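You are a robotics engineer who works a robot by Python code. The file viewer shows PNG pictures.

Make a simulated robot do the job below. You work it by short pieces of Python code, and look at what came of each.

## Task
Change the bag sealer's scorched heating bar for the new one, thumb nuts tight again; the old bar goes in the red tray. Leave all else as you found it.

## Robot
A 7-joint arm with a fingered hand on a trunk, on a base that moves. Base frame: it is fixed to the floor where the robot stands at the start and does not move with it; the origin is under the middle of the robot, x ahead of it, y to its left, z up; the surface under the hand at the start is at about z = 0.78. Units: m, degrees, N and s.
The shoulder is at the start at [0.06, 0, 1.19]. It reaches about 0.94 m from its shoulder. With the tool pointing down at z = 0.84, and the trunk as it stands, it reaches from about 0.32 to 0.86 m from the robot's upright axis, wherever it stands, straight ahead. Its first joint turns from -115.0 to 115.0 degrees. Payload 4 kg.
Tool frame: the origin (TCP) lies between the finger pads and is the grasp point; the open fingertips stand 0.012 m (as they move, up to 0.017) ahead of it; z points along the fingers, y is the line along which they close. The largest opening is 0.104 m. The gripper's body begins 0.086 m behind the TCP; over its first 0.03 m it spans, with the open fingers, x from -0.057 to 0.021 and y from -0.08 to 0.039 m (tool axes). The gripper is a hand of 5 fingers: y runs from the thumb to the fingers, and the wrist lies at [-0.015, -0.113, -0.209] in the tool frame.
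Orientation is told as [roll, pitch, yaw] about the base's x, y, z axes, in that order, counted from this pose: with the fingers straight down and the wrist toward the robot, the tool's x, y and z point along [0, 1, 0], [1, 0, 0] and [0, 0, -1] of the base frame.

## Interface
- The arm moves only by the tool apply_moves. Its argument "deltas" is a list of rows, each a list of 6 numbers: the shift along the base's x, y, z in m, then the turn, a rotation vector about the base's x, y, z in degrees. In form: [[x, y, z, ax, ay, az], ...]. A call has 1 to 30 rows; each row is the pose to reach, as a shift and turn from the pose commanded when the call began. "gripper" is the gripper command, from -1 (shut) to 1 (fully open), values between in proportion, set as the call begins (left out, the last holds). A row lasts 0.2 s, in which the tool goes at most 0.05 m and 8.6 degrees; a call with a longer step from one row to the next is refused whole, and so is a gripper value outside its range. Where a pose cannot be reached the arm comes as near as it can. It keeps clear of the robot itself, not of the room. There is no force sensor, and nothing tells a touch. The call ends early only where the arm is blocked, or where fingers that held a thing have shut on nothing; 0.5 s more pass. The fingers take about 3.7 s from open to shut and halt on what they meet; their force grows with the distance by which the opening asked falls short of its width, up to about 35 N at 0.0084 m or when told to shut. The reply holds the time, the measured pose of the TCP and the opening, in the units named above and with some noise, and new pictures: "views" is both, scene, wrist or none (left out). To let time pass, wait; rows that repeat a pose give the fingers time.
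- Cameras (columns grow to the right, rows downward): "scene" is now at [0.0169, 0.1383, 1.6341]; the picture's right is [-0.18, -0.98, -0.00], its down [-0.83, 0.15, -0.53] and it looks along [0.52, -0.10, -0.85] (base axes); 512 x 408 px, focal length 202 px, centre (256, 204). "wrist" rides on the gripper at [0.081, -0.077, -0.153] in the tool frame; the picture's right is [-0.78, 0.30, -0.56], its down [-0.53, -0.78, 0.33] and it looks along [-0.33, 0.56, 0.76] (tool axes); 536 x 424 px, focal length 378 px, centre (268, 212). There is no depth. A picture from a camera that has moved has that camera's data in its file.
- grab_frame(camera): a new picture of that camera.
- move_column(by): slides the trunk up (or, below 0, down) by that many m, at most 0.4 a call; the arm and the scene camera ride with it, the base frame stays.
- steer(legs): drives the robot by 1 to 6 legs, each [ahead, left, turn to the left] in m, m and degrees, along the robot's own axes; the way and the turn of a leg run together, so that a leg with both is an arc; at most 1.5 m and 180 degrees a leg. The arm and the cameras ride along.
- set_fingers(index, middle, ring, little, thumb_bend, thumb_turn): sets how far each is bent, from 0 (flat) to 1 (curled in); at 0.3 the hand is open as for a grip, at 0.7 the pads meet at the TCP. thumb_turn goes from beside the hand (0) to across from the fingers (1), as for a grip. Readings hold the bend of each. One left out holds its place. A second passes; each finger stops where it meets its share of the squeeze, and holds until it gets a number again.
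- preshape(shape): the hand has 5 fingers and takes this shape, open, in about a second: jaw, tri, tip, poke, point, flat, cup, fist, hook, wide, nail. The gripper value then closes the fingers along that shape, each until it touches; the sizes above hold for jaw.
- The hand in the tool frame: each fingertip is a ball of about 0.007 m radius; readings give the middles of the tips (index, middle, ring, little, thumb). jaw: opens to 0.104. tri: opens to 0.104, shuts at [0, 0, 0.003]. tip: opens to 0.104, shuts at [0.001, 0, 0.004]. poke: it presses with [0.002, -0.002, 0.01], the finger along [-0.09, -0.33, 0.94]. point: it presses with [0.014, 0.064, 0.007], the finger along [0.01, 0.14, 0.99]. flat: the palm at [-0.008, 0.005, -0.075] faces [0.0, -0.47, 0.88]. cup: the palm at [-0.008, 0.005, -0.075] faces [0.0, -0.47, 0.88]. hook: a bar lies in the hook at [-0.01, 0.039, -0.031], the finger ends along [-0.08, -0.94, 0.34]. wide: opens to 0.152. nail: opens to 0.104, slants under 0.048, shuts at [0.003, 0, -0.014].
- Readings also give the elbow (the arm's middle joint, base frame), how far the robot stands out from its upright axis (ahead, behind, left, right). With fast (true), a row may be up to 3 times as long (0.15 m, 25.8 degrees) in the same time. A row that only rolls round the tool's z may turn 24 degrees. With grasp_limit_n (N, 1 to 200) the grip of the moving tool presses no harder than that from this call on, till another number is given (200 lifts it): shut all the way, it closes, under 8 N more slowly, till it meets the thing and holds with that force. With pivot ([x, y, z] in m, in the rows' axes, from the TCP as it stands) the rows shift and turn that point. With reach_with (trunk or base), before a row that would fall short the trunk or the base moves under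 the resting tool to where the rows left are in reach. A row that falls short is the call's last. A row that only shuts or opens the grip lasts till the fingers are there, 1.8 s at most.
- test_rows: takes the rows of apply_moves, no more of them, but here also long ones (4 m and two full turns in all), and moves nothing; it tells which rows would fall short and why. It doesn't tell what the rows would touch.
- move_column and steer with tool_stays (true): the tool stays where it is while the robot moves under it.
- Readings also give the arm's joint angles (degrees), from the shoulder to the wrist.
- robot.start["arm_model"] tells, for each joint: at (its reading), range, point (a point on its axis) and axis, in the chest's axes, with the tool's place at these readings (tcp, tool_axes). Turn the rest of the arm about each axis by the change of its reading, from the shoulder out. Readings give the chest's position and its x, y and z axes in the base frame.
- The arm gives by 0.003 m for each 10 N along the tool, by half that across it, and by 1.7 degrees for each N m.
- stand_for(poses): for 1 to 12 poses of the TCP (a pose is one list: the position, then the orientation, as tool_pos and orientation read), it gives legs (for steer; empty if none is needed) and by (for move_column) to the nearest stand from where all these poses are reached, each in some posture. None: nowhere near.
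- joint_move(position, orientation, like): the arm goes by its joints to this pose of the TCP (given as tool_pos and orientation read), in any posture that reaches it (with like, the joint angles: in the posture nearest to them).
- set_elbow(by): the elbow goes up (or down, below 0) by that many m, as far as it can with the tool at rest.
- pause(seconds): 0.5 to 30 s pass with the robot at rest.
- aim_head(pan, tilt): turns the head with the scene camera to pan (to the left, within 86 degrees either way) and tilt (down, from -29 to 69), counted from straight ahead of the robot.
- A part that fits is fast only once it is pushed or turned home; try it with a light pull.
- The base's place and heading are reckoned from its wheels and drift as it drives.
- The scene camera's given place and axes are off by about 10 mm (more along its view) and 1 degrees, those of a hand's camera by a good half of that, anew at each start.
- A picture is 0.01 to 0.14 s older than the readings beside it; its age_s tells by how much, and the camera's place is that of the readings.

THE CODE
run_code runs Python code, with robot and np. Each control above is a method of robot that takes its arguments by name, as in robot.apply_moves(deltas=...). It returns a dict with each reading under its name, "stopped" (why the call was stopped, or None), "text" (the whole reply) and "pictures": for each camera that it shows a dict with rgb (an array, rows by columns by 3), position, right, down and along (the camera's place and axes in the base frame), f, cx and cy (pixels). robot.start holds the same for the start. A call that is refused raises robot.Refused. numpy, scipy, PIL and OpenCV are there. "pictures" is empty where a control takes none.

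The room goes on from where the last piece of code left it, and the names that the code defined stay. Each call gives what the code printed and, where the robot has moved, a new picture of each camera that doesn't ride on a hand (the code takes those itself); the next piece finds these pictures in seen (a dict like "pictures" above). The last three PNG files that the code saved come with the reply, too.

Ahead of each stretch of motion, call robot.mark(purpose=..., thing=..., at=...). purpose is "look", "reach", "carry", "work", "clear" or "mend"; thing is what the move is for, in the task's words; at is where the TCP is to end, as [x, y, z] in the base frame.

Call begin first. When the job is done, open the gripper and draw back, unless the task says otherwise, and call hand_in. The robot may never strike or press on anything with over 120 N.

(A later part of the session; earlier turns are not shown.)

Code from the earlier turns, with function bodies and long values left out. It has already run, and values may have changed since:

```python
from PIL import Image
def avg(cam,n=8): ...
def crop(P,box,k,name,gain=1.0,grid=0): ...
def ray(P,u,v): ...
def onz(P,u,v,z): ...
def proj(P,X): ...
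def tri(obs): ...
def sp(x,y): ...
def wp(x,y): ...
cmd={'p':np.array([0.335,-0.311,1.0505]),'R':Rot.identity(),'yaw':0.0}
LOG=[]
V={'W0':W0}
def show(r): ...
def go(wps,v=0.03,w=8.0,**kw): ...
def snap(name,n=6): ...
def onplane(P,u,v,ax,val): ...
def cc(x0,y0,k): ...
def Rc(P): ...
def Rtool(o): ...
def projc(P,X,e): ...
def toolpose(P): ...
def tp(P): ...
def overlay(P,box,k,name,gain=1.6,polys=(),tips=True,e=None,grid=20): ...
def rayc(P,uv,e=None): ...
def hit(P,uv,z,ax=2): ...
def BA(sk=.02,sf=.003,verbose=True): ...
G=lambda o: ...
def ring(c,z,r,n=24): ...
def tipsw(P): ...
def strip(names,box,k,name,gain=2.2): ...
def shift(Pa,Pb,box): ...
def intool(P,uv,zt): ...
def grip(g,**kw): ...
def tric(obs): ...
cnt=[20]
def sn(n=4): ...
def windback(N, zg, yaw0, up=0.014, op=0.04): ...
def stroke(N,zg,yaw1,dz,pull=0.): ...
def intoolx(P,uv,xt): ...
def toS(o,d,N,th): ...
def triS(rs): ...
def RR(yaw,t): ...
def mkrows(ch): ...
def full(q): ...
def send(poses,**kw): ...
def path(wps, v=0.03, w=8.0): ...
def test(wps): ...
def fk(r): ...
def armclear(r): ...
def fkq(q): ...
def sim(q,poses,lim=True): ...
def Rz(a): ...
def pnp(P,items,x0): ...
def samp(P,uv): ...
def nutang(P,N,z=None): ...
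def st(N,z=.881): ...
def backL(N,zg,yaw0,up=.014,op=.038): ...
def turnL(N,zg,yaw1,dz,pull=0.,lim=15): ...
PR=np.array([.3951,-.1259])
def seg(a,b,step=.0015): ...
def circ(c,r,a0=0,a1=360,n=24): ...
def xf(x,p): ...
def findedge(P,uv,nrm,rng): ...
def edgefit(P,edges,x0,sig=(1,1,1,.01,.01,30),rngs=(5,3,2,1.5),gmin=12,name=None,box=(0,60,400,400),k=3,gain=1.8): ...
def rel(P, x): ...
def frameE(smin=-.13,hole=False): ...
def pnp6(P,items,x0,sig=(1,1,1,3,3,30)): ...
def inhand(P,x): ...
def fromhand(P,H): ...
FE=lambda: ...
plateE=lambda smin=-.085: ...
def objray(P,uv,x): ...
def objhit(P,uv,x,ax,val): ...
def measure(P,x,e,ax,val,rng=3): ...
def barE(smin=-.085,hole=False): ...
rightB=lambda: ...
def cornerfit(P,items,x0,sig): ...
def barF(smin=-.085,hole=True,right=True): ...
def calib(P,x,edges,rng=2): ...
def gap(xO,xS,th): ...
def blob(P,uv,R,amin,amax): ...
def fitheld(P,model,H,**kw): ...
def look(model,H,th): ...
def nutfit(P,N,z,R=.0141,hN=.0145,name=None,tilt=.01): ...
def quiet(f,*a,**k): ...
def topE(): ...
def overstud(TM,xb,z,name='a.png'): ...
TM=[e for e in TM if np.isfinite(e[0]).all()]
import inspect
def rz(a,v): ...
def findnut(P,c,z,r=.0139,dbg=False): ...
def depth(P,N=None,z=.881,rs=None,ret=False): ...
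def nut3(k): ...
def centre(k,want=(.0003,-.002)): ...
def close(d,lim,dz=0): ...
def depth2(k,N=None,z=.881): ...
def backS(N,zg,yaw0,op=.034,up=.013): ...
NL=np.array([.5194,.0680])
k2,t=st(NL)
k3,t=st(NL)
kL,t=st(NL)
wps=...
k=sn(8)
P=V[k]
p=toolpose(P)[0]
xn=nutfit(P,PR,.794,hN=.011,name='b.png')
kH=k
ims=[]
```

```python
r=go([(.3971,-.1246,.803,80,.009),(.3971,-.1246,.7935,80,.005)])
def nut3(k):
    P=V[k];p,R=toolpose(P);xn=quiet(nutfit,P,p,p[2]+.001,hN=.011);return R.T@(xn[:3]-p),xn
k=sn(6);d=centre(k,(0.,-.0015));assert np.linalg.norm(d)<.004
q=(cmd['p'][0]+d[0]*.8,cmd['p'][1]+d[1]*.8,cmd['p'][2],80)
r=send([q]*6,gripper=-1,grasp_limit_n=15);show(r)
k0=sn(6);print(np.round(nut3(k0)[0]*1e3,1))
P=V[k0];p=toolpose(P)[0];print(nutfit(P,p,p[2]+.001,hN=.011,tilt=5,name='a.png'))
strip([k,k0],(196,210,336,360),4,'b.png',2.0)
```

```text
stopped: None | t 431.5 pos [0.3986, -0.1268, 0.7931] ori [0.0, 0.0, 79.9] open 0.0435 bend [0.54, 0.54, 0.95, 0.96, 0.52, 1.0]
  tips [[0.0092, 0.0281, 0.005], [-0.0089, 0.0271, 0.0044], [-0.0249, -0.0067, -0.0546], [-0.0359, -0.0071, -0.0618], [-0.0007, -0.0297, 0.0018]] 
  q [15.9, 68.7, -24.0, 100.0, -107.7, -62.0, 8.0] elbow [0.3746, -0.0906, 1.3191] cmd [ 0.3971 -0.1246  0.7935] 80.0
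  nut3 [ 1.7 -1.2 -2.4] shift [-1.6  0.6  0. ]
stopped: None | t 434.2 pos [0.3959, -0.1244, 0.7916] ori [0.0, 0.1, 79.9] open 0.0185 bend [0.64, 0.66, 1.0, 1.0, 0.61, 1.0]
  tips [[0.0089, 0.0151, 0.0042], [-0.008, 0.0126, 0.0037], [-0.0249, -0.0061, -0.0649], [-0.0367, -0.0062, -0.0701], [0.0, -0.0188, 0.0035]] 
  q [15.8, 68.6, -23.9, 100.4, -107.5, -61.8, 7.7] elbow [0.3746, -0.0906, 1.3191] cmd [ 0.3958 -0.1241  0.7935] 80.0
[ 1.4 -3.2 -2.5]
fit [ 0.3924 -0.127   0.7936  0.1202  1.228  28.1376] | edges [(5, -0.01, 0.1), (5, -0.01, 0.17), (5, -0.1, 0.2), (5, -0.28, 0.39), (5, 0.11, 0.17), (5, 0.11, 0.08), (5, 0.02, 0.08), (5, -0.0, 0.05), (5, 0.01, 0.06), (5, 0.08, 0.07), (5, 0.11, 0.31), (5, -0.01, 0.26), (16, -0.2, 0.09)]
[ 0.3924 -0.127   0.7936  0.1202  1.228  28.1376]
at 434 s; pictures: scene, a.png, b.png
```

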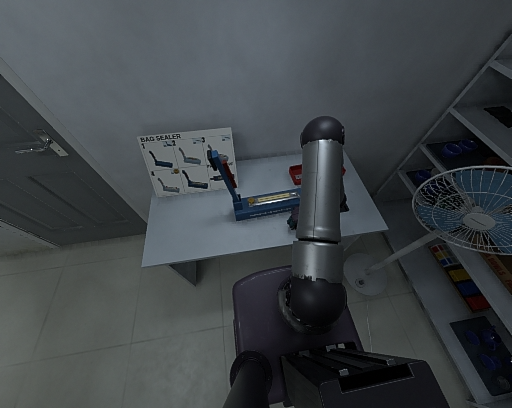

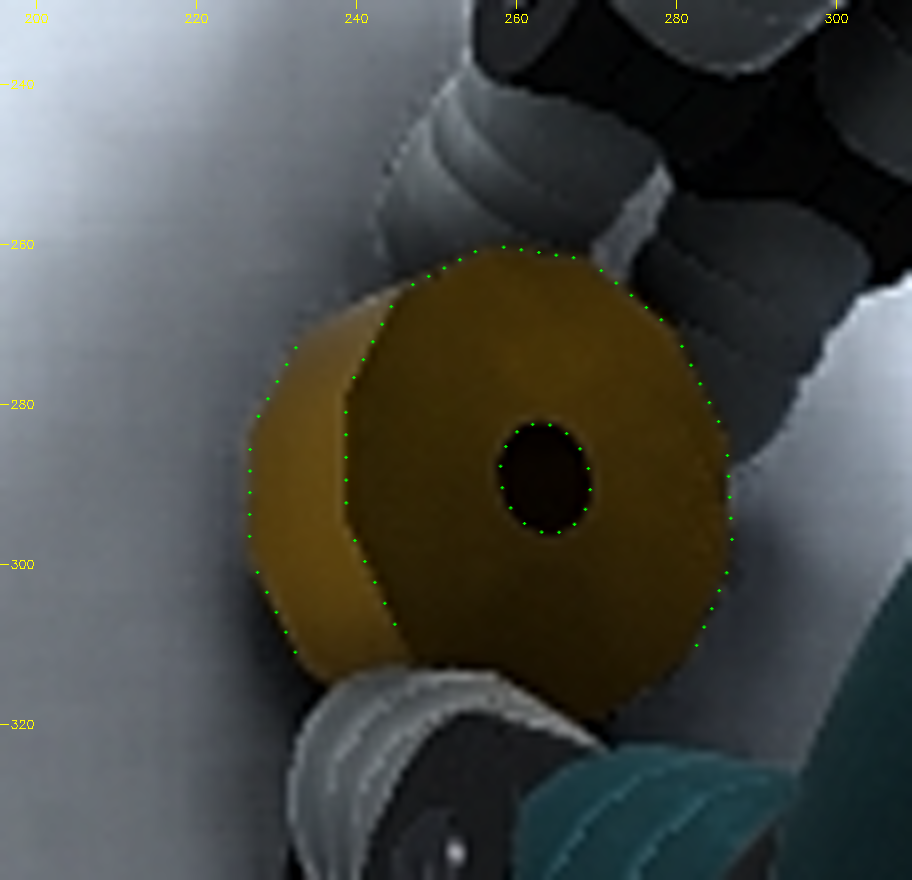

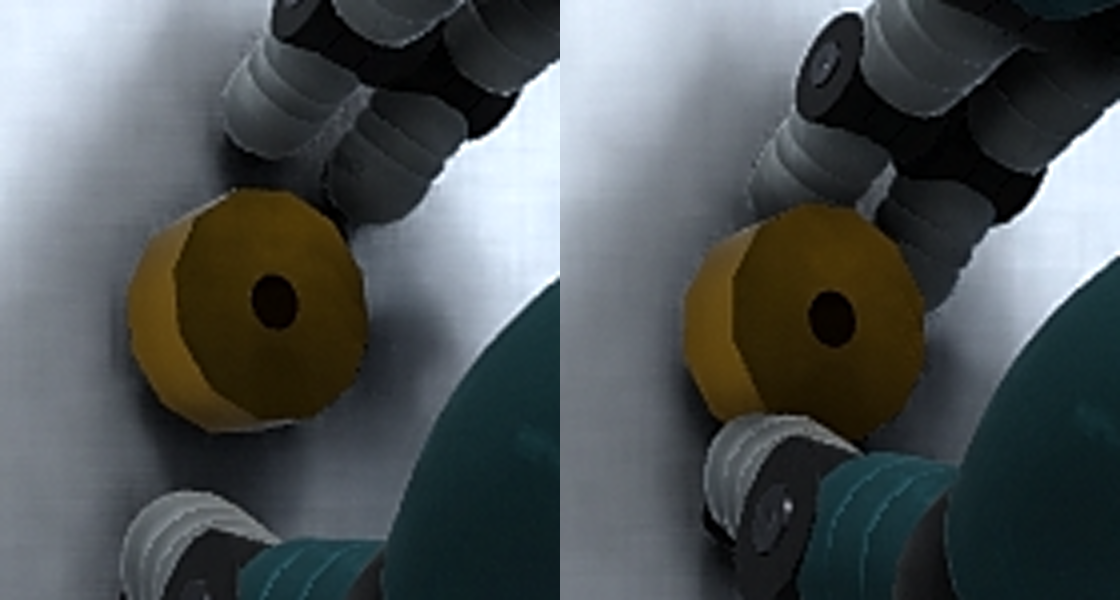

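```python
robot.mark(purpose="carry",thing="right thumb nut",at=[0.5287,-0.1363,0.882])
p=cmd['p']
wps=[(p[0],p[1],.81,80,.008),(.405,-.125,.88,105,.025),(.44,-.128,.918,121,.025),(.505,-.134,.924,146,.025),(.5287,-.1363,.916,154,.013)]
r=go(wps)
k=sn(8);P=V[k];print(k,tp(P),np.round(nut3(k)[0]*1e3,1))
Image.fromarray(crop(P,(0,0,536,424),2,None,1.3)).save('a.png')
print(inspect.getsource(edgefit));print([np.round(np.array(e)[[0,-1]],4) if not isinstance(e,tuple) else e for e in TM] if 0 else '')
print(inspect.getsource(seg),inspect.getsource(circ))
for e in TM: print(np.round(np.array(e[0])[[0,-1]],4) if isinstance(e,tuple) else np.round(np.array(e)[[0,-1]],4))
```

```text
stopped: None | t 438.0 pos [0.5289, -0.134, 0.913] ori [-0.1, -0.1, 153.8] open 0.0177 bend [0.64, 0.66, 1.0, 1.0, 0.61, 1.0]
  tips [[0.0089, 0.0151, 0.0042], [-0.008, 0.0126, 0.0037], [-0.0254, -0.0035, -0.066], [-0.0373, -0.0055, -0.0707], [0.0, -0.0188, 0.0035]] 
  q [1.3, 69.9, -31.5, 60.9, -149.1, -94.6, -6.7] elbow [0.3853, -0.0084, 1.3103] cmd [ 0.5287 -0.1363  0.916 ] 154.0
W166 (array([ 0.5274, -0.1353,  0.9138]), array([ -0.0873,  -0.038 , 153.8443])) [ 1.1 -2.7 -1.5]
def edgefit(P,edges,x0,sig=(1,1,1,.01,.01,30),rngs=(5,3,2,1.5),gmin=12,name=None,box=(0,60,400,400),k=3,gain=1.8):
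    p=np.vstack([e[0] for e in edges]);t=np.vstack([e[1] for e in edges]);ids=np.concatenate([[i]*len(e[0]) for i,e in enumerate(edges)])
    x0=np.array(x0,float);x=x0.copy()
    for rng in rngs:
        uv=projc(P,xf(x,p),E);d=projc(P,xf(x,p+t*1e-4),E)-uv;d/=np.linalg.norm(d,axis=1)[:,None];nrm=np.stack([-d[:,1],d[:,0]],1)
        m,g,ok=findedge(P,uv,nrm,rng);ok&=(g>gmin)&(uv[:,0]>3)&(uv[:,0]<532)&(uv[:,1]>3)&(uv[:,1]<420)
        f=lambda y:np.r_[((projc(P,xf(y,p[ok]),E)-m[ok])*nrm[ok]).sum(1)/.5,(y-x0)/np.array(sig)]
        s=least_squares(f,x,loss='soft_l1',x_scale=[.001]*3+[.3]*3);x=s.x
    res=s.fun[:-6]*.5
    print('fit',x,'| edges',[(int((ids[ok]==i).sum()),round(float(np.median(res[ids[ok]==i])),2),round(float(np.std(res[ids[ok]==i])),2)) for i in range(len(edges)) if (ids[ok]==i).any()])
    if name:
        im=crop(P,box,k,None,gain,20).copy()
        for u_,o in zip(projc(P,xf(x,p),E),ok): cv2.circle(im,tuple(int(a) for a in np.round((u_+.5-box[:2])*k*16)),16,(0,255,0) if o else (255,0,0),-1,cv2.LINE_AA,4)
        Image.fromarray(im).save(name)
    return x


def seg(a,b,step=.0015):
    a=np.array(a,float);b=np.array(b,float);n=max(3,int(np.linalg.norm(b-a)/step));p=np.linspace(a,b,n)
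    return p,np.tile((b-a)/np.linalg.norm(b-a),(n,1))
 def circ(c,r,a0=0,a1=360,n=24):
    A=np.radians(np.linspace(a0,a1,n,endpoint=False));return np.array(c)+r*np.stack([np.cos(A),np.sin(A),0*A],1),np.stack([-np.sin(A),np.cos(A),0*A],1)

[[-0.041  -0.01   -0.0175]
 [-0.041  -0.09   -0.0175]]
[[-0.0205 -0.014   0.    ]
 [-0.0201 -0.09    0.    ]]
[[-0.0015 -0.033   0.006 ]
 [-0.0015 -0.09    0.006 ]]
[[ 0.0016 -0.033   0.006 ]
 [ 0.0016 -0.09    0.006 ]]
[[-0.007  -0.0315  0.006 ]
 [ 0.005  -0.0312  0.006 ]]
at 438 s; pictures: scene, a.png
```

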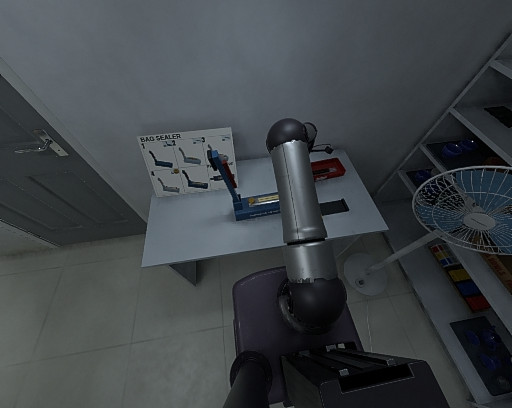

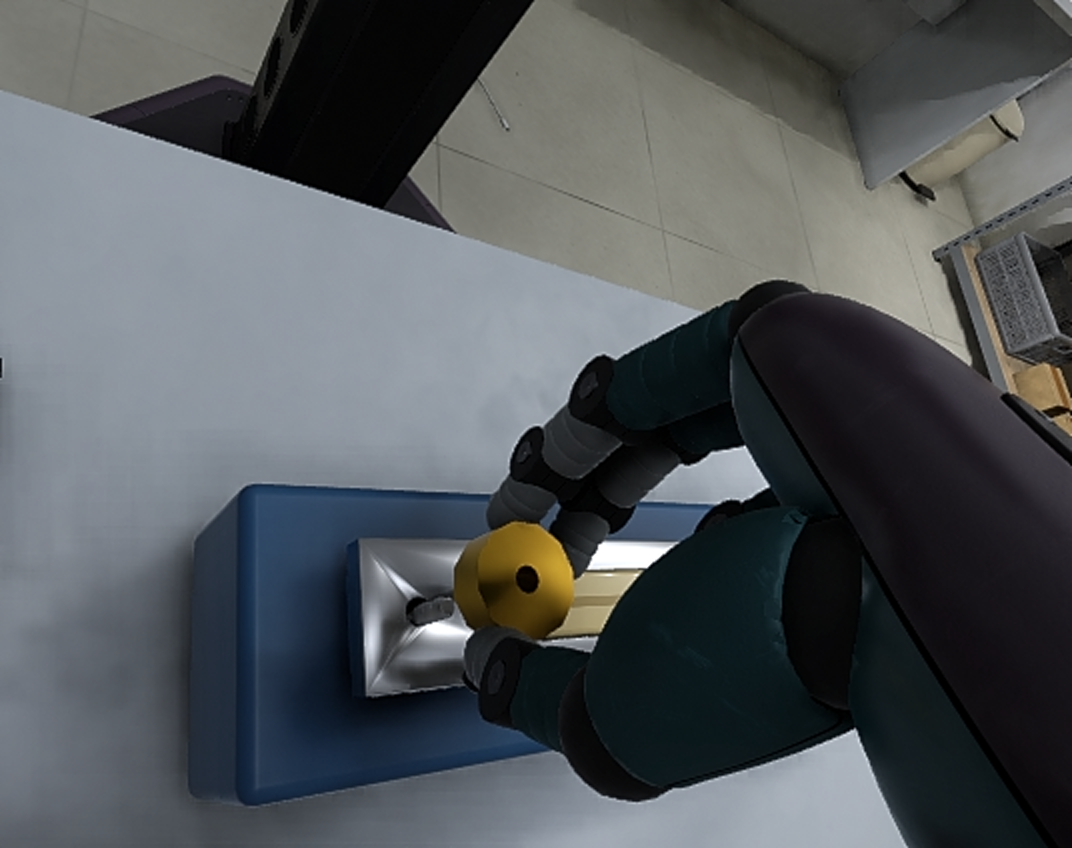

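```python
kR=k
Image.fromarray(crop(P,(160,255,300,360),8,None,1.5,10)).save('a.png')
print(hit(P,(224,303.5),.8805))
```

```text
[ 0.531  -0.14    0.8805]
at 438 s; pictures: a.png
```

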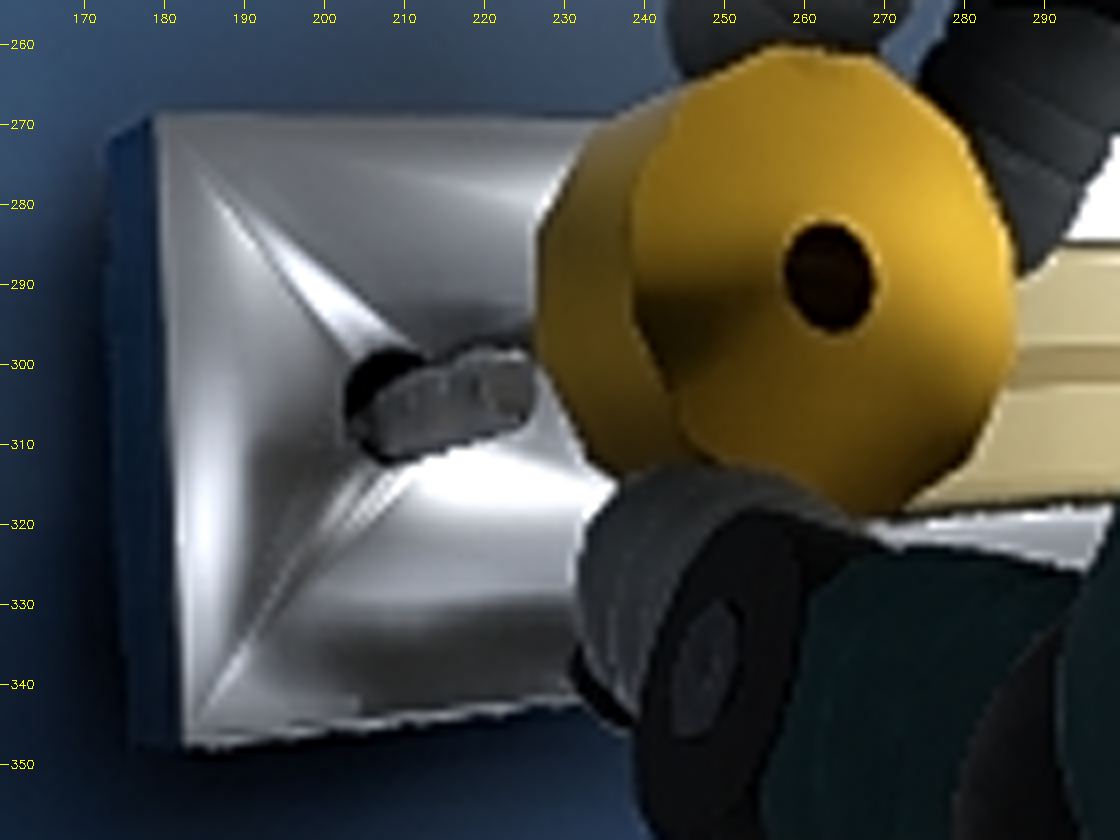

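```python
RM=[seg((-.041,-.04,-.0175),(-.041,.03,-.0175),.003),seg((.0402,-.04,-.0175),(.0402,.045,-.0175),.003),
    seg((-.0212,-.014,0),(-.0212,.012,0)),seg((.0192,-.014,0),(.0192,.012,0)),seg((-.018,-.0168,0),(.016,-.0168,0))]
x0=[.531,-.1395,.8655,0,0,3.0]
xr=edgefit(P,RM,x0,sig=(1,1,1,.01,.01,1),rngs=(4,3,2,1.5),gmin=6,name='a.png',box=(80,220,340,424),k=4)
xn=nut3(kR)[1];print('nut',xn)
for zf in (xr[2],.8645,.8655,.8665):
    s_=hit(P,(222.4,302.3),zf+.0153);print(zf,s_,np.round((xn[:3]-s_)*1e3,1))
```

```text
fit [ 0.5324 -0.145   0.8739  0.0002 -0.0037  2.9559] | edges [(23, -0.4, 0.15), (28, -0.24, 0.15), (17, 0.41, 0.18), (16, 0.41, 0.19), (22, -0.0, 0.22)]
nut [ 0.5294 -0.1374  0.9152 -0.0005  0.0002 11.2243]
0.873912612507378 [ 0.5317 -0.1456  0.8892] [-2.4  8.2 26. ]
0.8645 [ 0.5302 -0.1406  0.8798] [-0.9  3.2 35.4]
0.8655 [ 0.5304 -0.1411  0.8808] [-1.   3.7 34.4]
0.8665 [ 0.5305 -0.1417  0.8818] [-1.2  4.2 33.4]
at 438 s; pictures: a.png
```

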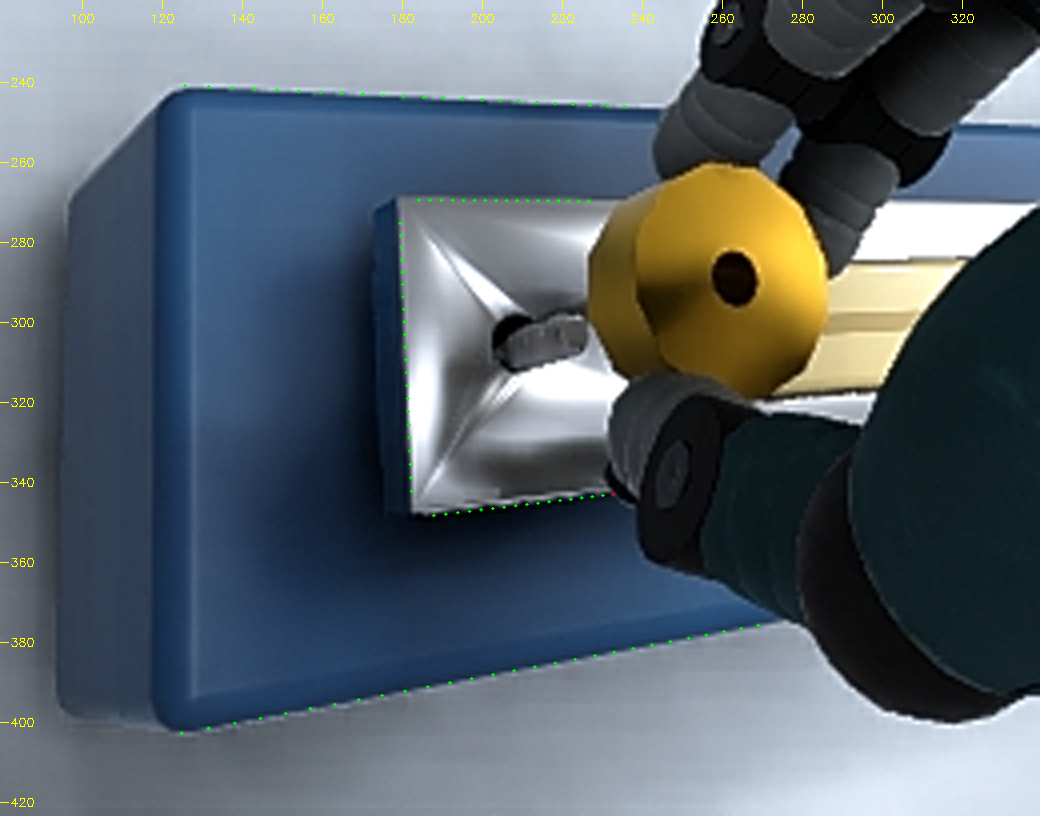

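```python
LE=[seg((-.041,-.02,-.0175),(-.041,-.075,-.0175),.003),seg((.0415,-.02,-.0195),(.0415,-.07,-.0195),.003),seg((-.0207,-.022,0),(-.0207,-.075,0),.003),seg((.0207,-.022,0),(.0207,-.075,0),.003)]
XE=[]
for kk in ['W140','W143','W150','W151','W144']:
    x_=nut3(kk)[1];dp=depth(V[kk],rs=2.1)[0][2]
    xo_=np.r_[x_[:2],x_[2]-dp*1e-3-.0153,0,0,3.0]
    c_=calib(V[kk],xo_,LE,rng=3);XE.append([e[0][:,0].mean() for e in c_])
XE=np.array(XE);print(np.round(XE*1e3,2));xe=np.median(XE,0)
edgefit(V['W150'],c_,xo_,sig=(1,1e-5,1,.01,.01,1),gmin=6,name='b.png',box=(60,200,340,424),k=4)
for sh in (-.0007,-.001):
    RM=[seg((xe[0],-.04,-.0175),(xe[0],.03,-.0175),.003),seg((xe[1],-.04,-.0195),(xe[1],.045,-.0195),.003),
    seg((xe[2]+sh,-.014,0),(xe[2]+sh,.012,0)),seg((xe[3]+sh,-.014,0),(xe[3]+sh,.011,0)),seg((-.018,-.0175,0),(.016,-.0175,0))]
    xr=edgefit(P,RM,x0,sig=(1,1,1,.01,.01,1),rngs=(4,3,2,1.5),gmin=6)
    s_=hit(P,(222.4,302.3),xr[2]+.0153);print(s_,np.round((xn[:3]-s_)*1e3,1))
```

```text
18 [-0.41 -0.44]; 16 [1.06 1.04]; 17 [-0.78 -0.68]; 16 [-0.47 -0.6 ]; 
18 [-0.38 -0.32]; 7 [1.13 1.13]; 17 [-0.37 -0.44]; 16 [ 0.01 -0.5 ]; 
18 [-0.46 -0.38]; 8 [1.16 1.16]; 17 [-0.48 -0.52]; 17 [-0.05 -0.61]; 
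18 [-0.42 -0.48]; 10 [1.09 1.09]; 17 [-0.44 -0.44]; 16 [-0.23 -0.23]; 
18 [-0.33 -0.36]; 16 [0.96 1.02]; 17 [-0.49 -0.34]; 17 [-0.26 -0.27]; 
[[-41.43  42.55 -21.43  20.16]
 [-41.35  42.63 -21.1   20.46]
 [-41.42  42.66 -21.2   20.37]
 [-41.45  42.59 -21.14  20.47]
 [-41.35  42.49 -21.11  20.44]]
fit [ 0.5198  0.0693  0.8664  0.     -0.0003  2.9913] | edges [(18, -0.0, 0.09), (16, 0.09, 0.17), (17, 0.1, 0.25), (17, -0.0, 0.33)]
fit [ 0.5309 -0.1414  0.8667 -0.0001  0.003   2.9153] | edges [(23, 0.29, 0.14), (28, 0.21, 0.12), (17, -0.2, 0.17), (16, -0.99, 0.16), (22, 0.05, 0.24)]
[ 0.5306 -0.1418  0.882 ] [-1.2  4.3 33.2]
fit [ 0.5309 -0.1412  0.8663 -0.0001  0.0029  2.8821] | edges [(23, 0.42, 0.14), (28, 0.13, 0.09), (17, -0.58, 0.16), (8, -1.4, 0.14), (22, 0.01, 0.24)]
[ 0.5305 -0.1416  0.8816] [-1.2  4.1 33.6]
at 438 s; pictures: b.png
```

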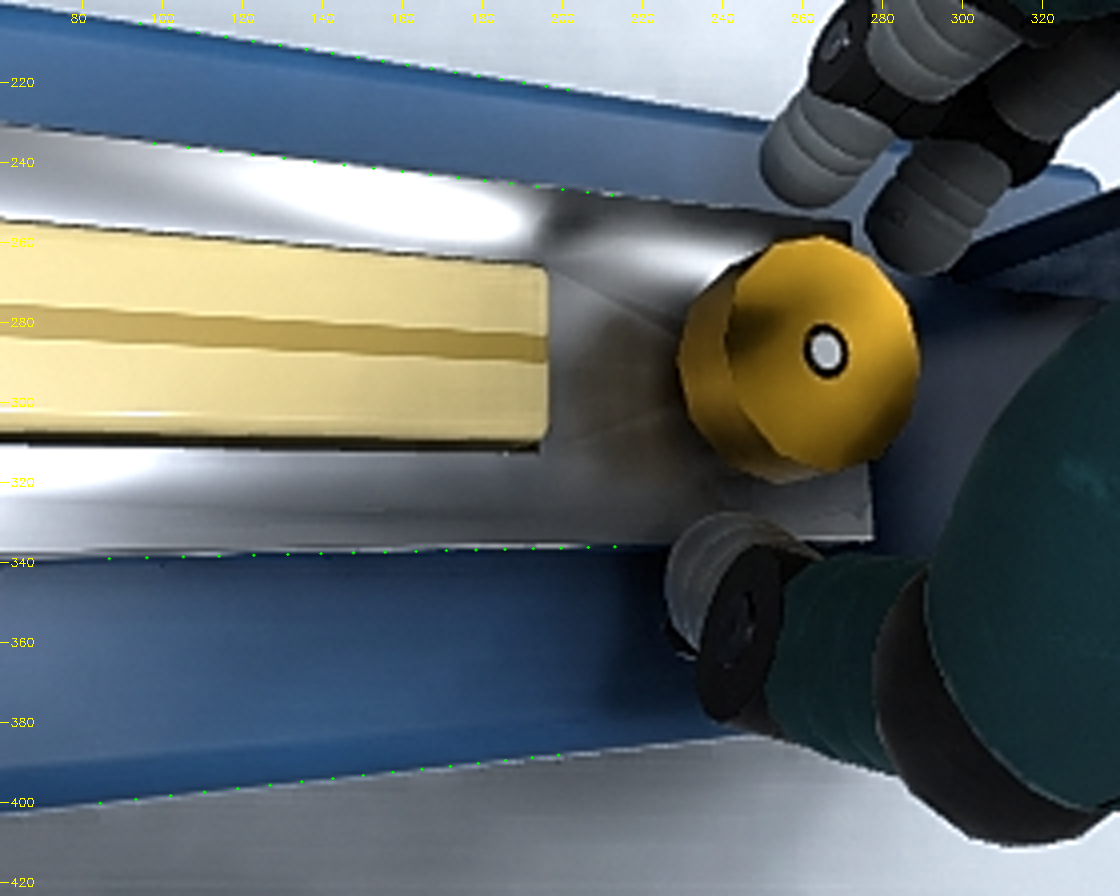

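```python
s_=hit(P,(222.4,302.3),.8815);xbR=np.r_[s_[:2],.8662,0,0,3.0]
RM=[seg((xe[0],-.04,-.0175),(xe[0],.0,-.0175),.002),seg((xe[1],-.04,-.0195),(xe[1],.02,-.0195),.003),
    seg((xe[2],-.015,0),(xe[2],-.002,0),.001),seg((xe[3],-.015,0),(xe[3],-.006,0),.001),seg((-.018,-.0175,0),(.016,-.0175,0))]
RM=calib(P,xbR,RM,rng=3)
r=go([(.5297,-.1396,.908,154,.008),(.5297,-.1396,.9012,154,.004)])
P,d=overstud(RM,xbR,.9)
```

```text
20 [-0.05 -0.09]; 20 [-0.21 -0.36]; 13 [0.35 0.35]; 9 [-0.15 -0.15]; 22 [0.14 0.46]; 
stopped: None | t 439.2 pos [0.5296, -0.1383, 0.9002] ori [-0.2, -0.1, 153.8] open 0.0177 bend [0.64, 0.66, 1.0, 1.0, 0.61, 1.0]
  tips [[0.0089, 0.0151, 0.0042], [-0.008, 0.0126, 0.0037], [-0.0254, -0.0035, -0.066], [-0.0373, -0.0055, -0.0707], [0.0, -0.0188, 0.0035]] 
  q [1.1, 72.4, -33.1, 59.5, -147.1, -94.4, -7.6] elbow [0.3929, -0.0074, 1.2946] cmd [ 0.5297 -0.1396  0.9012] 154.0
fit [ 0.5298 -0.1418  0.8647 -0.0001  0.0005  2.8539] | edges [(20, 0.15, 0.14), (20, -0.0, 0.12), (13, -0.3, 0.06), (9, 0.2, 0.36), (22, -0.0, 0.21)]
W167 [ 0.5288 -0.1391  0.8982] nut top less stud foot (mm) [ 1.04  0.51 35.17] nut-tcp [ 2.  -2.2  1.6] ang 11.3 0.0177
at 439 s; pictures: scene, a.png
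```

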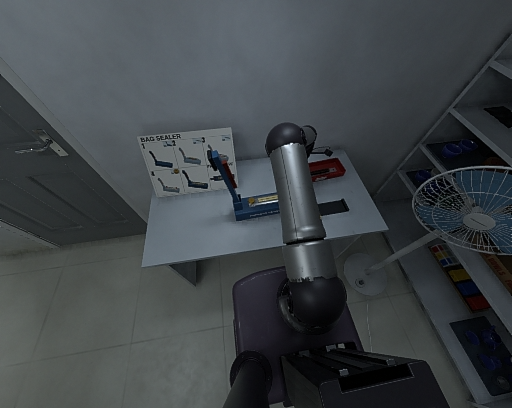

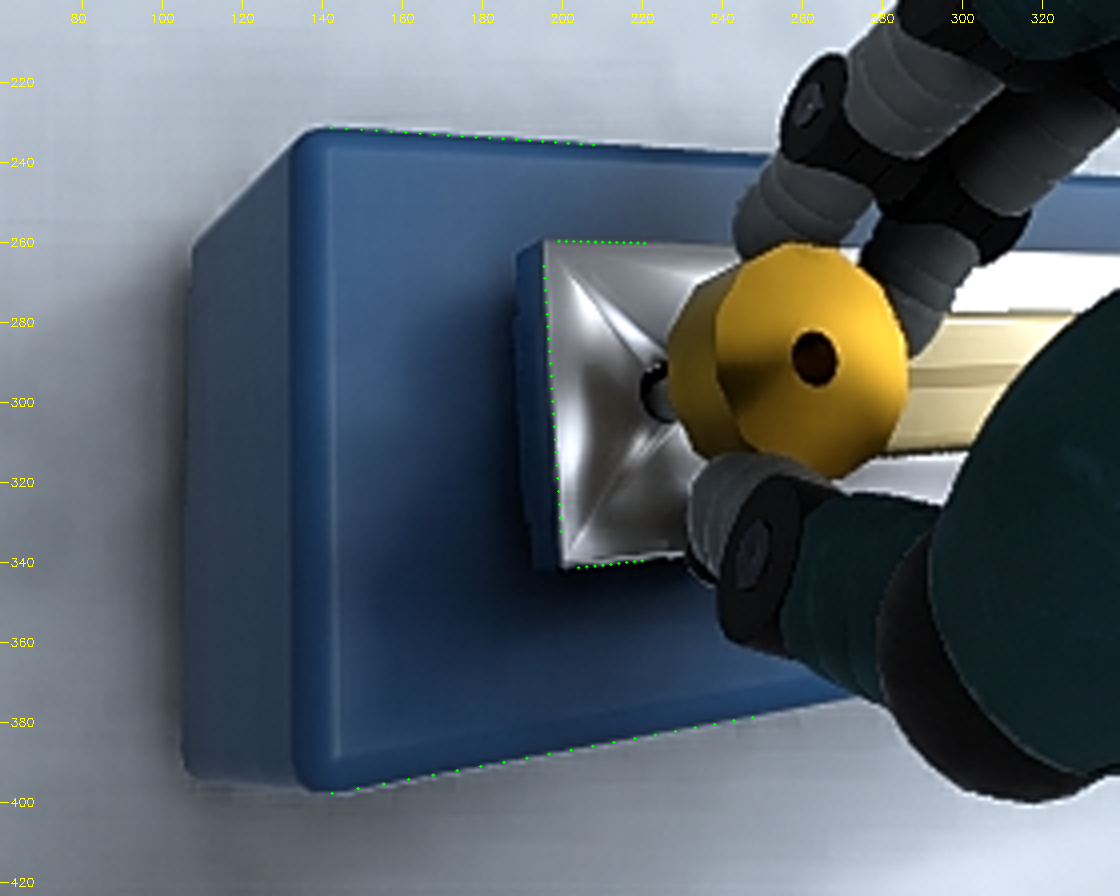

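```python
r=go([(.5287,-.1399,.8985,154,.003),(.5287,-.1399,.8935,154,.0017)])
P,d=overstud(RM,xbR,.893)
```

```text
stopped: None | t 440.2 pos [0.5284, -0.1395, 0.8931] ori [-0.2, -0.1, 153.7] open 0.0184 bend [0.64, 0.66, 1.0, 1.0, 0.61, 1.0]
  tips [[0.0089, 0.0151, 0.0042], [-0.008, 0.0126, 0.0037], [-0.0254, -0.0035, -0.066], [-0.0373, -0.0055, -0.0707], [0.0, -0.0188, 0.0035]] 
  q [1.2, 73.0, -33.1, 59.5, -146.9, -93.8, -7.8] elbow [0.3942, -0.0066, 1.2946] cmd [ 0.5287 -0.1399  0.8935] 154.0
fit [ 0.5314 -0.1419  0.8658 -0.0001  0.0008  2.9557] | edges [(20, 0.15, 0.13), (20, -0.0, 0.12), (13, -0.3, 0.17), (9, -0.1, 0.27), (22, 0.1, 0.31)]
W168 [ 0.529  -0.1395  0.8931] nut top less stud foot (mm) [-0.09 -0.63 30.27] nut-tcp [ 2.3 -3.1  3. ] ang 11.4 0.0184
at 440 s; pictures: scene, a.png
```

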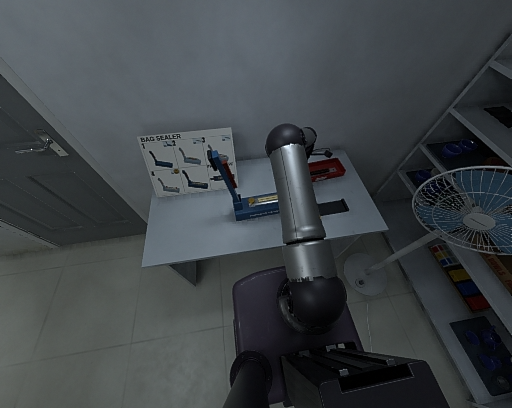

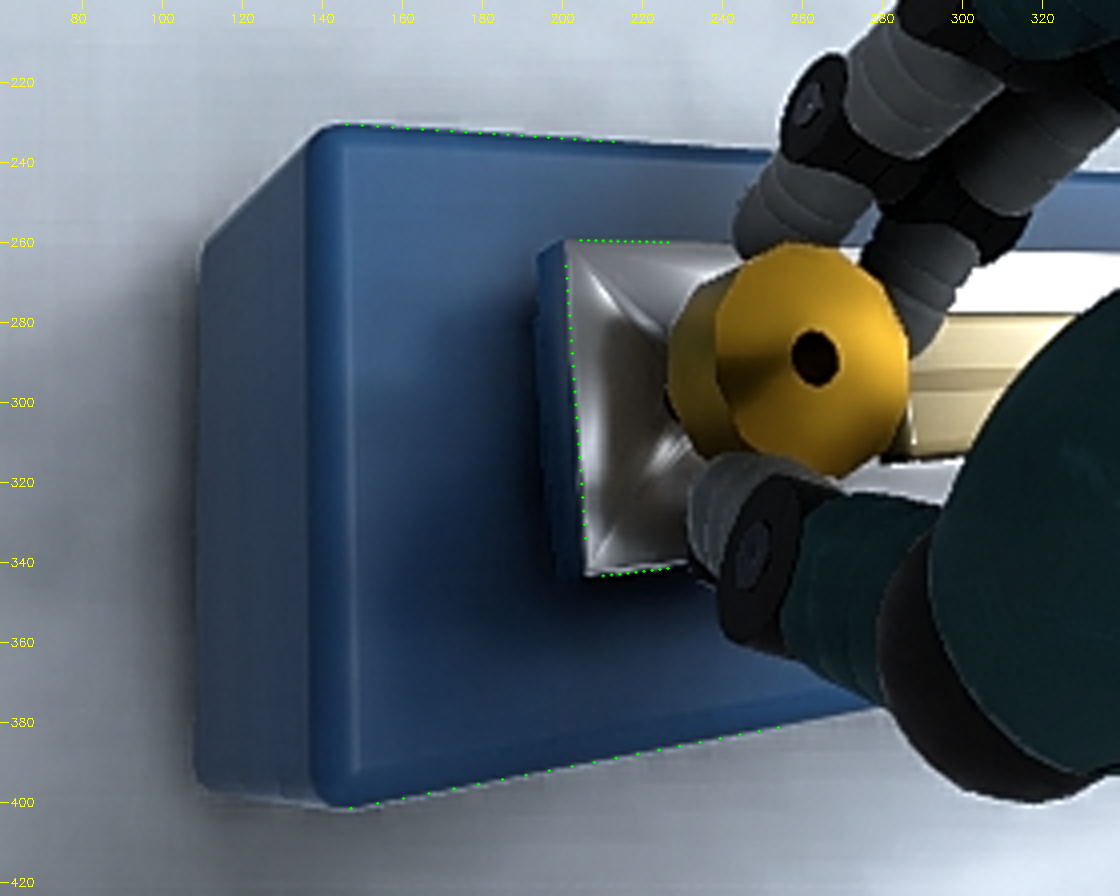

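```python
r=go([(.5287,-.1398,.8895,154,.0014)])
P,d=overstud(RM,xbR,.89)
strip(['W167','W168','W%d'%cnt[0]],(216,230,316,340),4,'b.png',1.6)
```

```text
stopped: None | t 441.2 pos [0.5281, -0.1383, 0.8892] ori [-0.1, -0.1, 153.7] open 0.0181 bend [0.64, 0.66, 1.0, 1.0, 0.61, 1.0]
  tips [[0.0089, 0.0151, 0.0042], [-0.0083, 0.0126, 0.003], [-0.0254, -0.0035, -0.066], [-0.0373, -0.0055, -0.0707], [0.0, -0.0188, 0.0035]] 
  q [1.2, 73.4, -33.0, 59.4, -146.7, -93.4, -7.7] elbow [0.395, -0.0048, 1.2911] cmd [ 0.5287 -0.1398  0.8895] 154.0
fit [ 0.5311 -0.1419  0.8658 -0.0001  0.001   2.9113] | edges [(20, 0.2, 0.13), (20, 0.0, 0.1), (13, -0.4, 0.2), (9, -0.1, 0.2), (22, -0.01, 0.22)]
W169 [ 0.5286 -0.1392  0.8887] nut top less stud foot (mm) [ 0.09 -0.64 26.13] nut-tcp [ 2.6 -3.3  3.2] ang 11.0 0.0181
at 441 s; pictures: scene, a.png, b.png
```

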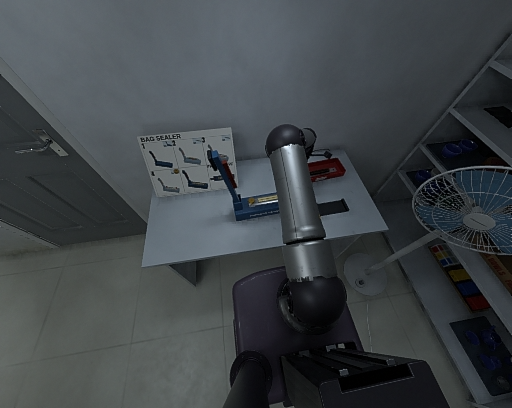

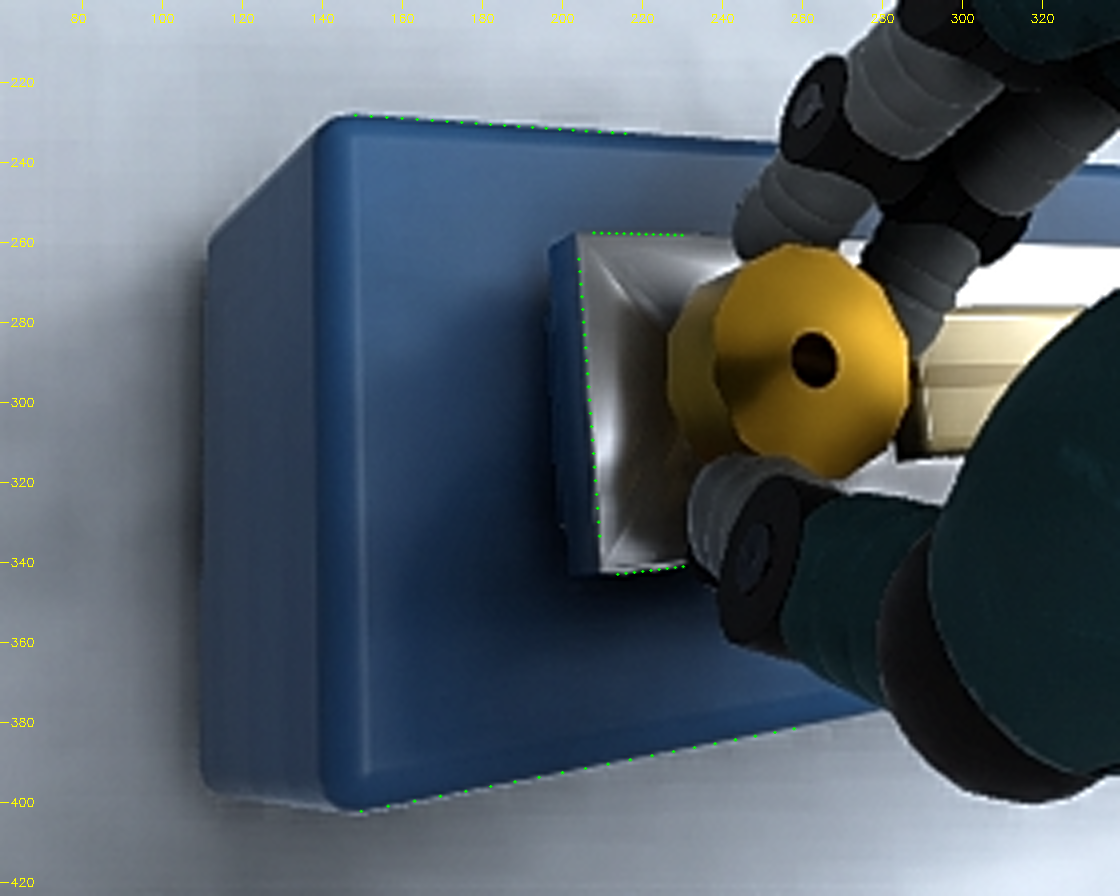

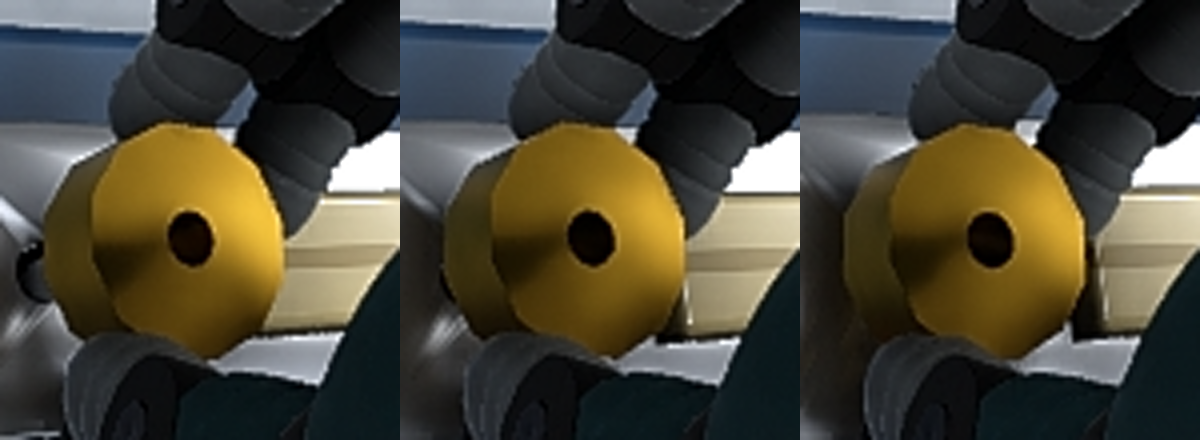

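```python
r=go([(.5287,-.1397,.8818,154,.003)])
P,d=overstud(RM,xbR,.884)
SR=np.array([.5289,-.1420])
ps=[(*(SR-rz(y-154,(.0002,-.0023))),.8811-.0007*(154-y)/290,y) for y in np.linspace(154,-136,36)[1:]]
print(robot.test_rows(deltas=mkrows([full(q) for q in ps[::-2][::-1]]))['text'])
for p_,y_,r_ in LOG:
    if abs(p_[1]+.139)<.01 and p_[2]<.886 and r_['time']<90: print(np.round(p_,4),y_,r_['time'],r_['tool_pos'],r_['orientation'],r_['opening'],r_['joint angles'],r_['elbow'])
```

```text
stopped: None | t 442.1 pos [0.5287, -0.1367, 0.8835] ori [-0.2, 0.0, 153.7] open 0.0181 bend [0.64, 0.66, 1.0, 1.0, 0.61, 1.0]
  tips [[0.0089, 0.0151, 0.0042], [-0.0088, 0.012, 0.0035], [-0.0254, -0.0035, -0.066], [-0.0373, -0.0055, -0.0707], [0.0, -0.0188, 0.0035]] 
  q [1.3, 74.2, -32.9, 59.0, -146.5, -93.1, -7.7] elbow [0.3972, -0.0096, 1.2882] cmd [ 0.5287 -0.1397  0.8818] 154.0
fit [ 0.5296 -0.1425  0.8649 -0.0002  0.0015  2.9412] | edges [(20, 0.17, 0.12), (20, 0.1, 0.14), (13, -0.42, 0.45), (8, -0.16, 0.46), (22, 0.1, 0.49)]
W170 [ 0.5275 -0.1393  0.8817] nut top less stud foot (mm) [ 0.29  0.11 20.03] nut-tcp [ 2.4 -3.1  3.2] ang 11.9 0.0181
every row is in reach
fingertips at the last pose, as now bent (base frame): [[0.522, -0.158, 0.876], [0.511, -0.143, 0.876], [0.512, -0.12, 0.946], [0.504, -0.111, 0.951], [0.54, -0.128, 0.877]]
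[ 0.5135 -0.1394  0.879 ] -120.0 10.5 [0.5144, -0.14, 0.879] [0.1, 0.4, -120.2] 0.047 [-32.0, 76.4, -56.7, 87.4, 28.6, 55.7, 98.4] [0.3516, 0.1814, 1.2713]
[ 0.5135 -0.1394  0.879 ] -120.0 13.0 [0.5151, -0.1383, 0.8775] [0.2, 0.4, -120.1] 0.0204 [-32.1, 76.4, -56.7, 87.3, 28.6, 55.7, 98.5] [0.3477, 0.1835, 1.2736]
[ 0.5138 -0.1398  0.8797] 0.0 16.6 [0.5134, -0.1413, 0.8795] [0.0, 0.1, 0.1] 0.0196 [14.4, 49.4, -12.1, 113.1, -50.3, -27.3, 34.4] [0.3203, -0.0669, 1.418]
[ 0.514  -0.1394  0.8802] 105.0 19.8 [0.518, -0.1412, 0.88] [-0.3, 0.2, 104.8] 0.0191 [18.1, 64.5, -13.8, 73.1, -139.4, -75.7, 26.1] [0.3625, -0.0967, 1.3413]
[ 0.514  -0.1394  0.8802] 185.0 22.5 [0.516, -0.1367, 0.8788] [-0.1, 0.1, -174.9] 0.0199 [-12.5, 76.2, -46.4, 66.9, -148.9, -87.1, -36.4] [0.3923, 0.0734, 1.2743]
[ 0.514  -0.1394  0.8804] 240.0 24.4 [0.5137, -0.1384, 0.8796] [0.0, -0.3, -120.1] 0.0199 [-34.8, 80.6, -62.5, 87.4, -144.0, -58.7, -86.3] [0.3421, 0.1972, 1.2485]
[ 0.514  -0.1394  0.8834] 240.0 25.1 [0.5128, -0.1383, 0.8804] [-0.1, -0.3, -120.1] 0.0188 [-34.9, 80.6, -62.6, 87.4, -144.1, -58.9, -86.3] [0.3437, 0.1983, 1.2468]
[ 0.514  -0.1394  0.8834] 240.0 26.8 [0.5143, -0.1388, 0.8828] [-0.1, 0.2, -120.0] 0.0502 [-34.8, 80.3, -62.8, 87.3, -144.0, -59.1, -86.6] [0.3427, 0.1967, 1.2467]
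[ 0.514  -0.1394  0.8834] -104.0 31.8 [0.513, -0.1373, 0.8849] [0.1, -0.1, -104.0] 0.0503 [-19.6, 59.9, -30.9, 94.6, -14.3, 40.6, 116.4] [0.3441, 0.1013, 1.3657]
[ 0.5138 -0.1396  0.8795] -120.0 32.8 [0.513, -0.1387, 0.8836] [0.1, 0.5, -119.9] 0.0512 [-16.8, 62.2, -30.3, 87.7, -6.8, 52.0, 122.2] [0.3566, 0.0915, 1.3504]
[ 0.5297 -0.1392  0.88  ] -138.0 35.5 [0.5298, -0.1394, 0.8788] [0.0, 0.0, -137.8] 0.0408 [-12.9, 67.4, -30.5, 75.6, 1.0, 66.6, 130.8] [0.3773, 0.0757, 1.3263]
[ 0.5297 -0.1392  0.88  ] -138.0 37.3 [0.5295, -0.1398, 0.8787] [0.0, -0.1, -137.8] 0.0202 [-12.9, 67.4, -30.5, 75.6, 1.0, 66.6, 130.8] [0.3755, 0.0742, 1.325]
[ 0.5292 -0.1392  0.8812] 111.54545454545453 43.9 [0.5293, -0.1408, 0.8794] [0.0, 0.1, 111.5] 0.0166 [-3.0, 80.4, -55.7, 67.3, -106.4, -99.3, 11.7] [0.4061, 0.0178, 1.2483]
[ 0.529  -0.1392  0.8818] 228.0 47.3 [0.529, -0.1404, 0.8799] [-0.4, -0.3, -132.1] 0.0178 [-29.7, 82.2, -62.7, 78.0, -144.3, -70.2, -75.7] [0.3622, 0.1702, 1.2383]
[ 0.529  -0.1392  0.8848] 228.0 47.6 [0.5292, -0.1395, 0.8811] [-0.4, -0.2, -132.1] 0.0178 [-29.8, 82.2, -62.8, 78.2, -144.3, -70.0, -75.7] [0.3622, 0.1702, 1.2383]
[ 0.5294 -0.1392  0.8812] -138.0 54.4 [0.529, -0.1387, 0.8807] [-0.1, 0.0, -138.1] 0.0414 [-9.4, 65.4, -24.5, 75.7, -5.0, 67.1, 134.4] [0.3729, 0.0494, 1.3373]
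[ 0.5294 -0.1392  0.8812] -138.0 56.4 [0.529, -0.1392, 0.8806] [-0.1, -0.1, -138.1] 0.019 [-9.4, 65.5, -24.5, 75.6, -5.1, 67.1, 134.5] [0.3729, 0.0494, 1.3373]
[ 0.5294 -0.1392  0.8832] 111.54545454545453 63.0 [0.5294, -0.1407, 0.883] [0.3, -0.1, 111.4] 0.0162 [-4.8, 83.5, -61.4, 67.0, -101.2, -103.2, 11.1] [0.4058, 0.0285, 1.2301]
[ 0.5294 -0.1392  0.8842] 228.0 66.3 [0.5272, -0.1405, 0.8816] [-0.1, 0.0, -132.4] 0.0155 [-30.7, 84.0, -65.4, 78.3, -141.0, -71.2, -77.2] [0.3584, 0.1774, 1.2296]
[ 0.5294 -0.1393  0.8824] -138.0 73.1 [0.5298, -0.1385, 0.8824] [0.0, -0.2, -138.1] 0.0411 [-9.5, 65.4, -24.7, 75.4, -4.9, 67.4, 134.5] [0.3744, 0.0515, 1.3347]
[ 0.5294 -0.1393  0.8824] -138.0 74.9 [0.5297, -0.1394, 0.881] [0.0, -0.2, -138.1] 0.02 [-9.5, 65.6, -24.7, 75.4, -4.9, 67.4, 134.5] [0.3716, 0.05, 1.338]
[ 0.5294 -0.1393  0.8833] 111.28571428571428 81.5 [0.5297, -0.1411, 0.8835] [-0.1, 0.1, 111.1] 0.0186 [-4.3, 82.1, -59.5, 67.5, -102.9, -101.8, 11.3] [0.4064, 0.0252, 1.2372]
at 442 s; pictures: scene, a.png
```

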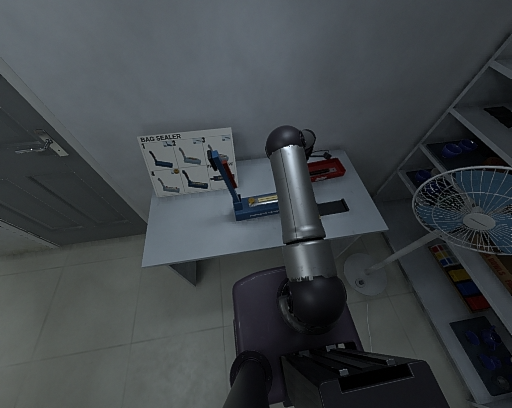

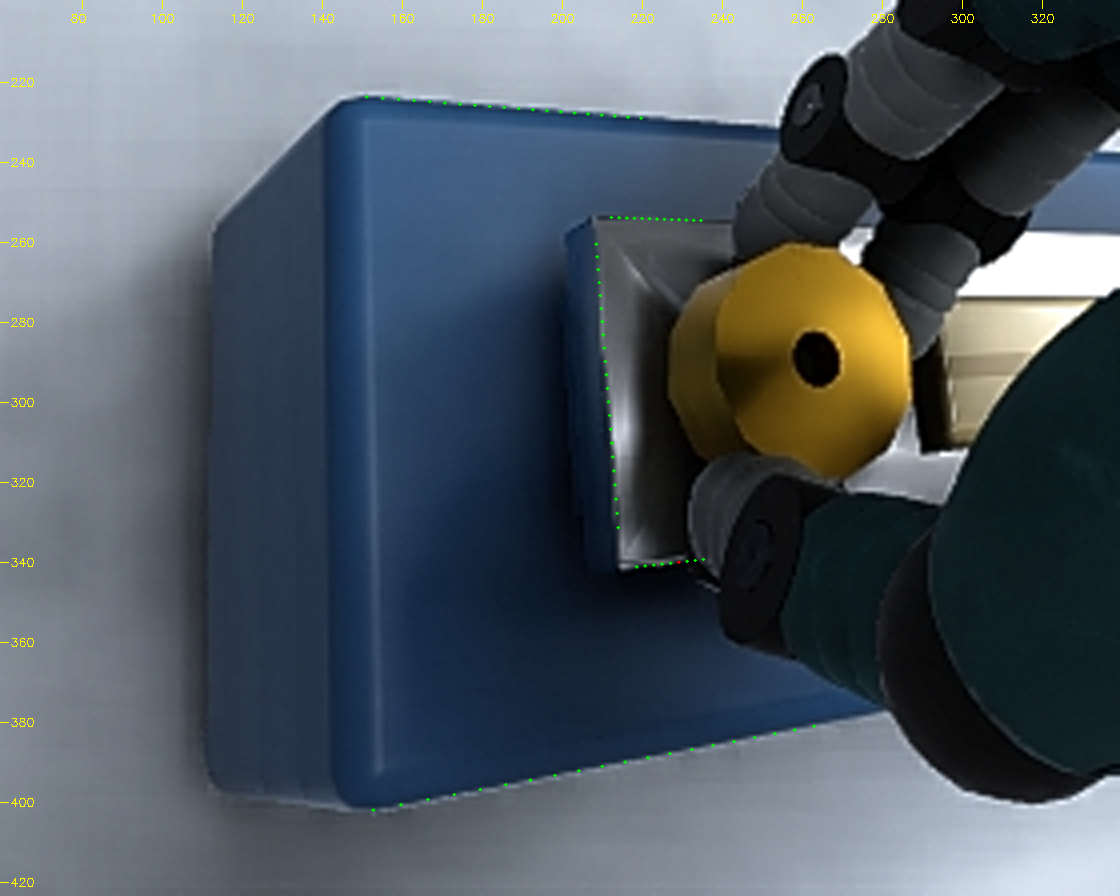

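```python
SR=np.array([.5288,-.1414])
robot.mark(purpose="work",thing="right thumb nut",at=[0.5288,-0.1414,0.8805])
ps=[(*(SR-rz(y-154,(.0002,-.0021))),.8804-.0005*(154-y)/254,y) for y in np.linspace(154,-100,31)[1:]]
r=send(ps);show(r);k0,t=st(SR,.884);print(np.round(nut3(k0)[0]*1e3,1),nut3(k0)[1],depth(V[k0],rs=2.1))
assert not r['stopped']
p=cmd['p'];r=go([(p[0],p[1],p[2]+.0042,-100,.0025)]);k1,t=st(SR,.884);print(np.round(nut3(k1)[0]*1e3,1),nut3(k1)[1],depth(V[k1],rs=2.1))
strip([k0,k1],(196,220,330,360),5,'b.png',2.5)
strip([k0,k1],(245,265,290,310),14,'c.png',3)
```

```text
stopped: None | t 448.6 pos [0.5259, -0.1414, 0.8811] ori [0.0, -0.2, -99.8] open 0.0181 bend [0.64, 0.67, 1.0, 1.0, 0.6, 1.0]
  tips [[0.0089, 0.0151, 0.0042], [-0.0088, 0.0117, 0.0025], [-0.0254, -0.0035, -0.066], [-0.0373, -0.0055, -0.0707], [0.0, -0.0188, 0.0035]] 
  q [-29.0, 67.7, -46.2, 93.2, 9.6, 38.1, 95.4] elbow [0.3429, 0.1569, 1.3236] cmd [ 0.5268 -0.1422  0.8799] -100.0
W171 yaw -100.0 tcp [ 0.5264 -0.1424  0.88  ] nut in tool [ 0.0012 -0.0028] ang 27.0 arm 0.118
[ 1.4 -3.2 -3.2] [ 0.5283 -0.1395  0.8831  0.     -0.0002 -1.3315] (array([264.3 , 288.85,   3.31,   3.4 ,   2.1 ]), 1.9)
stopped: None | t 449.4 pos [0.5264, -0.1403, 0.8821] ori [-0.1, 0.0, -100.1] open 0.0178 bend [0.63, 0.66, 1.0, 1.0, 0.6, 1.0]
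  tips [[0.0089, 0.0151, 0.0042], [-0.0088, 0.0128, 0.0034], [-0.0254, -0.0035, -0.066], [-0.0373, -0.0055, -0.0707], [0.0, -0.0188, 0.0035]] 
  q [-29.0, 67.4, -46.1, 93.3, 9.7, 38.3, 95.3] elbow [0.3435, 0.1559, 1.3202] cmd [ 0.5268 -0.1422  0.8841] -100.0
W172 yaw -100.0 tcp [ 0.5268 -0.1421  0.8826] nut in tool [ 0.0015 -0.003 ] ang 29.0 arm 0.118
[ 1.4 -3.  -2.3] [ 0.5287 -0.1394  0.8849  0.     -0.0003 27.4318] (array([263.27, 288.76,   3.35,   3.41,   2.1 ]), 2.1)
at 449 s; pictures: scene, b.png, c.png
```

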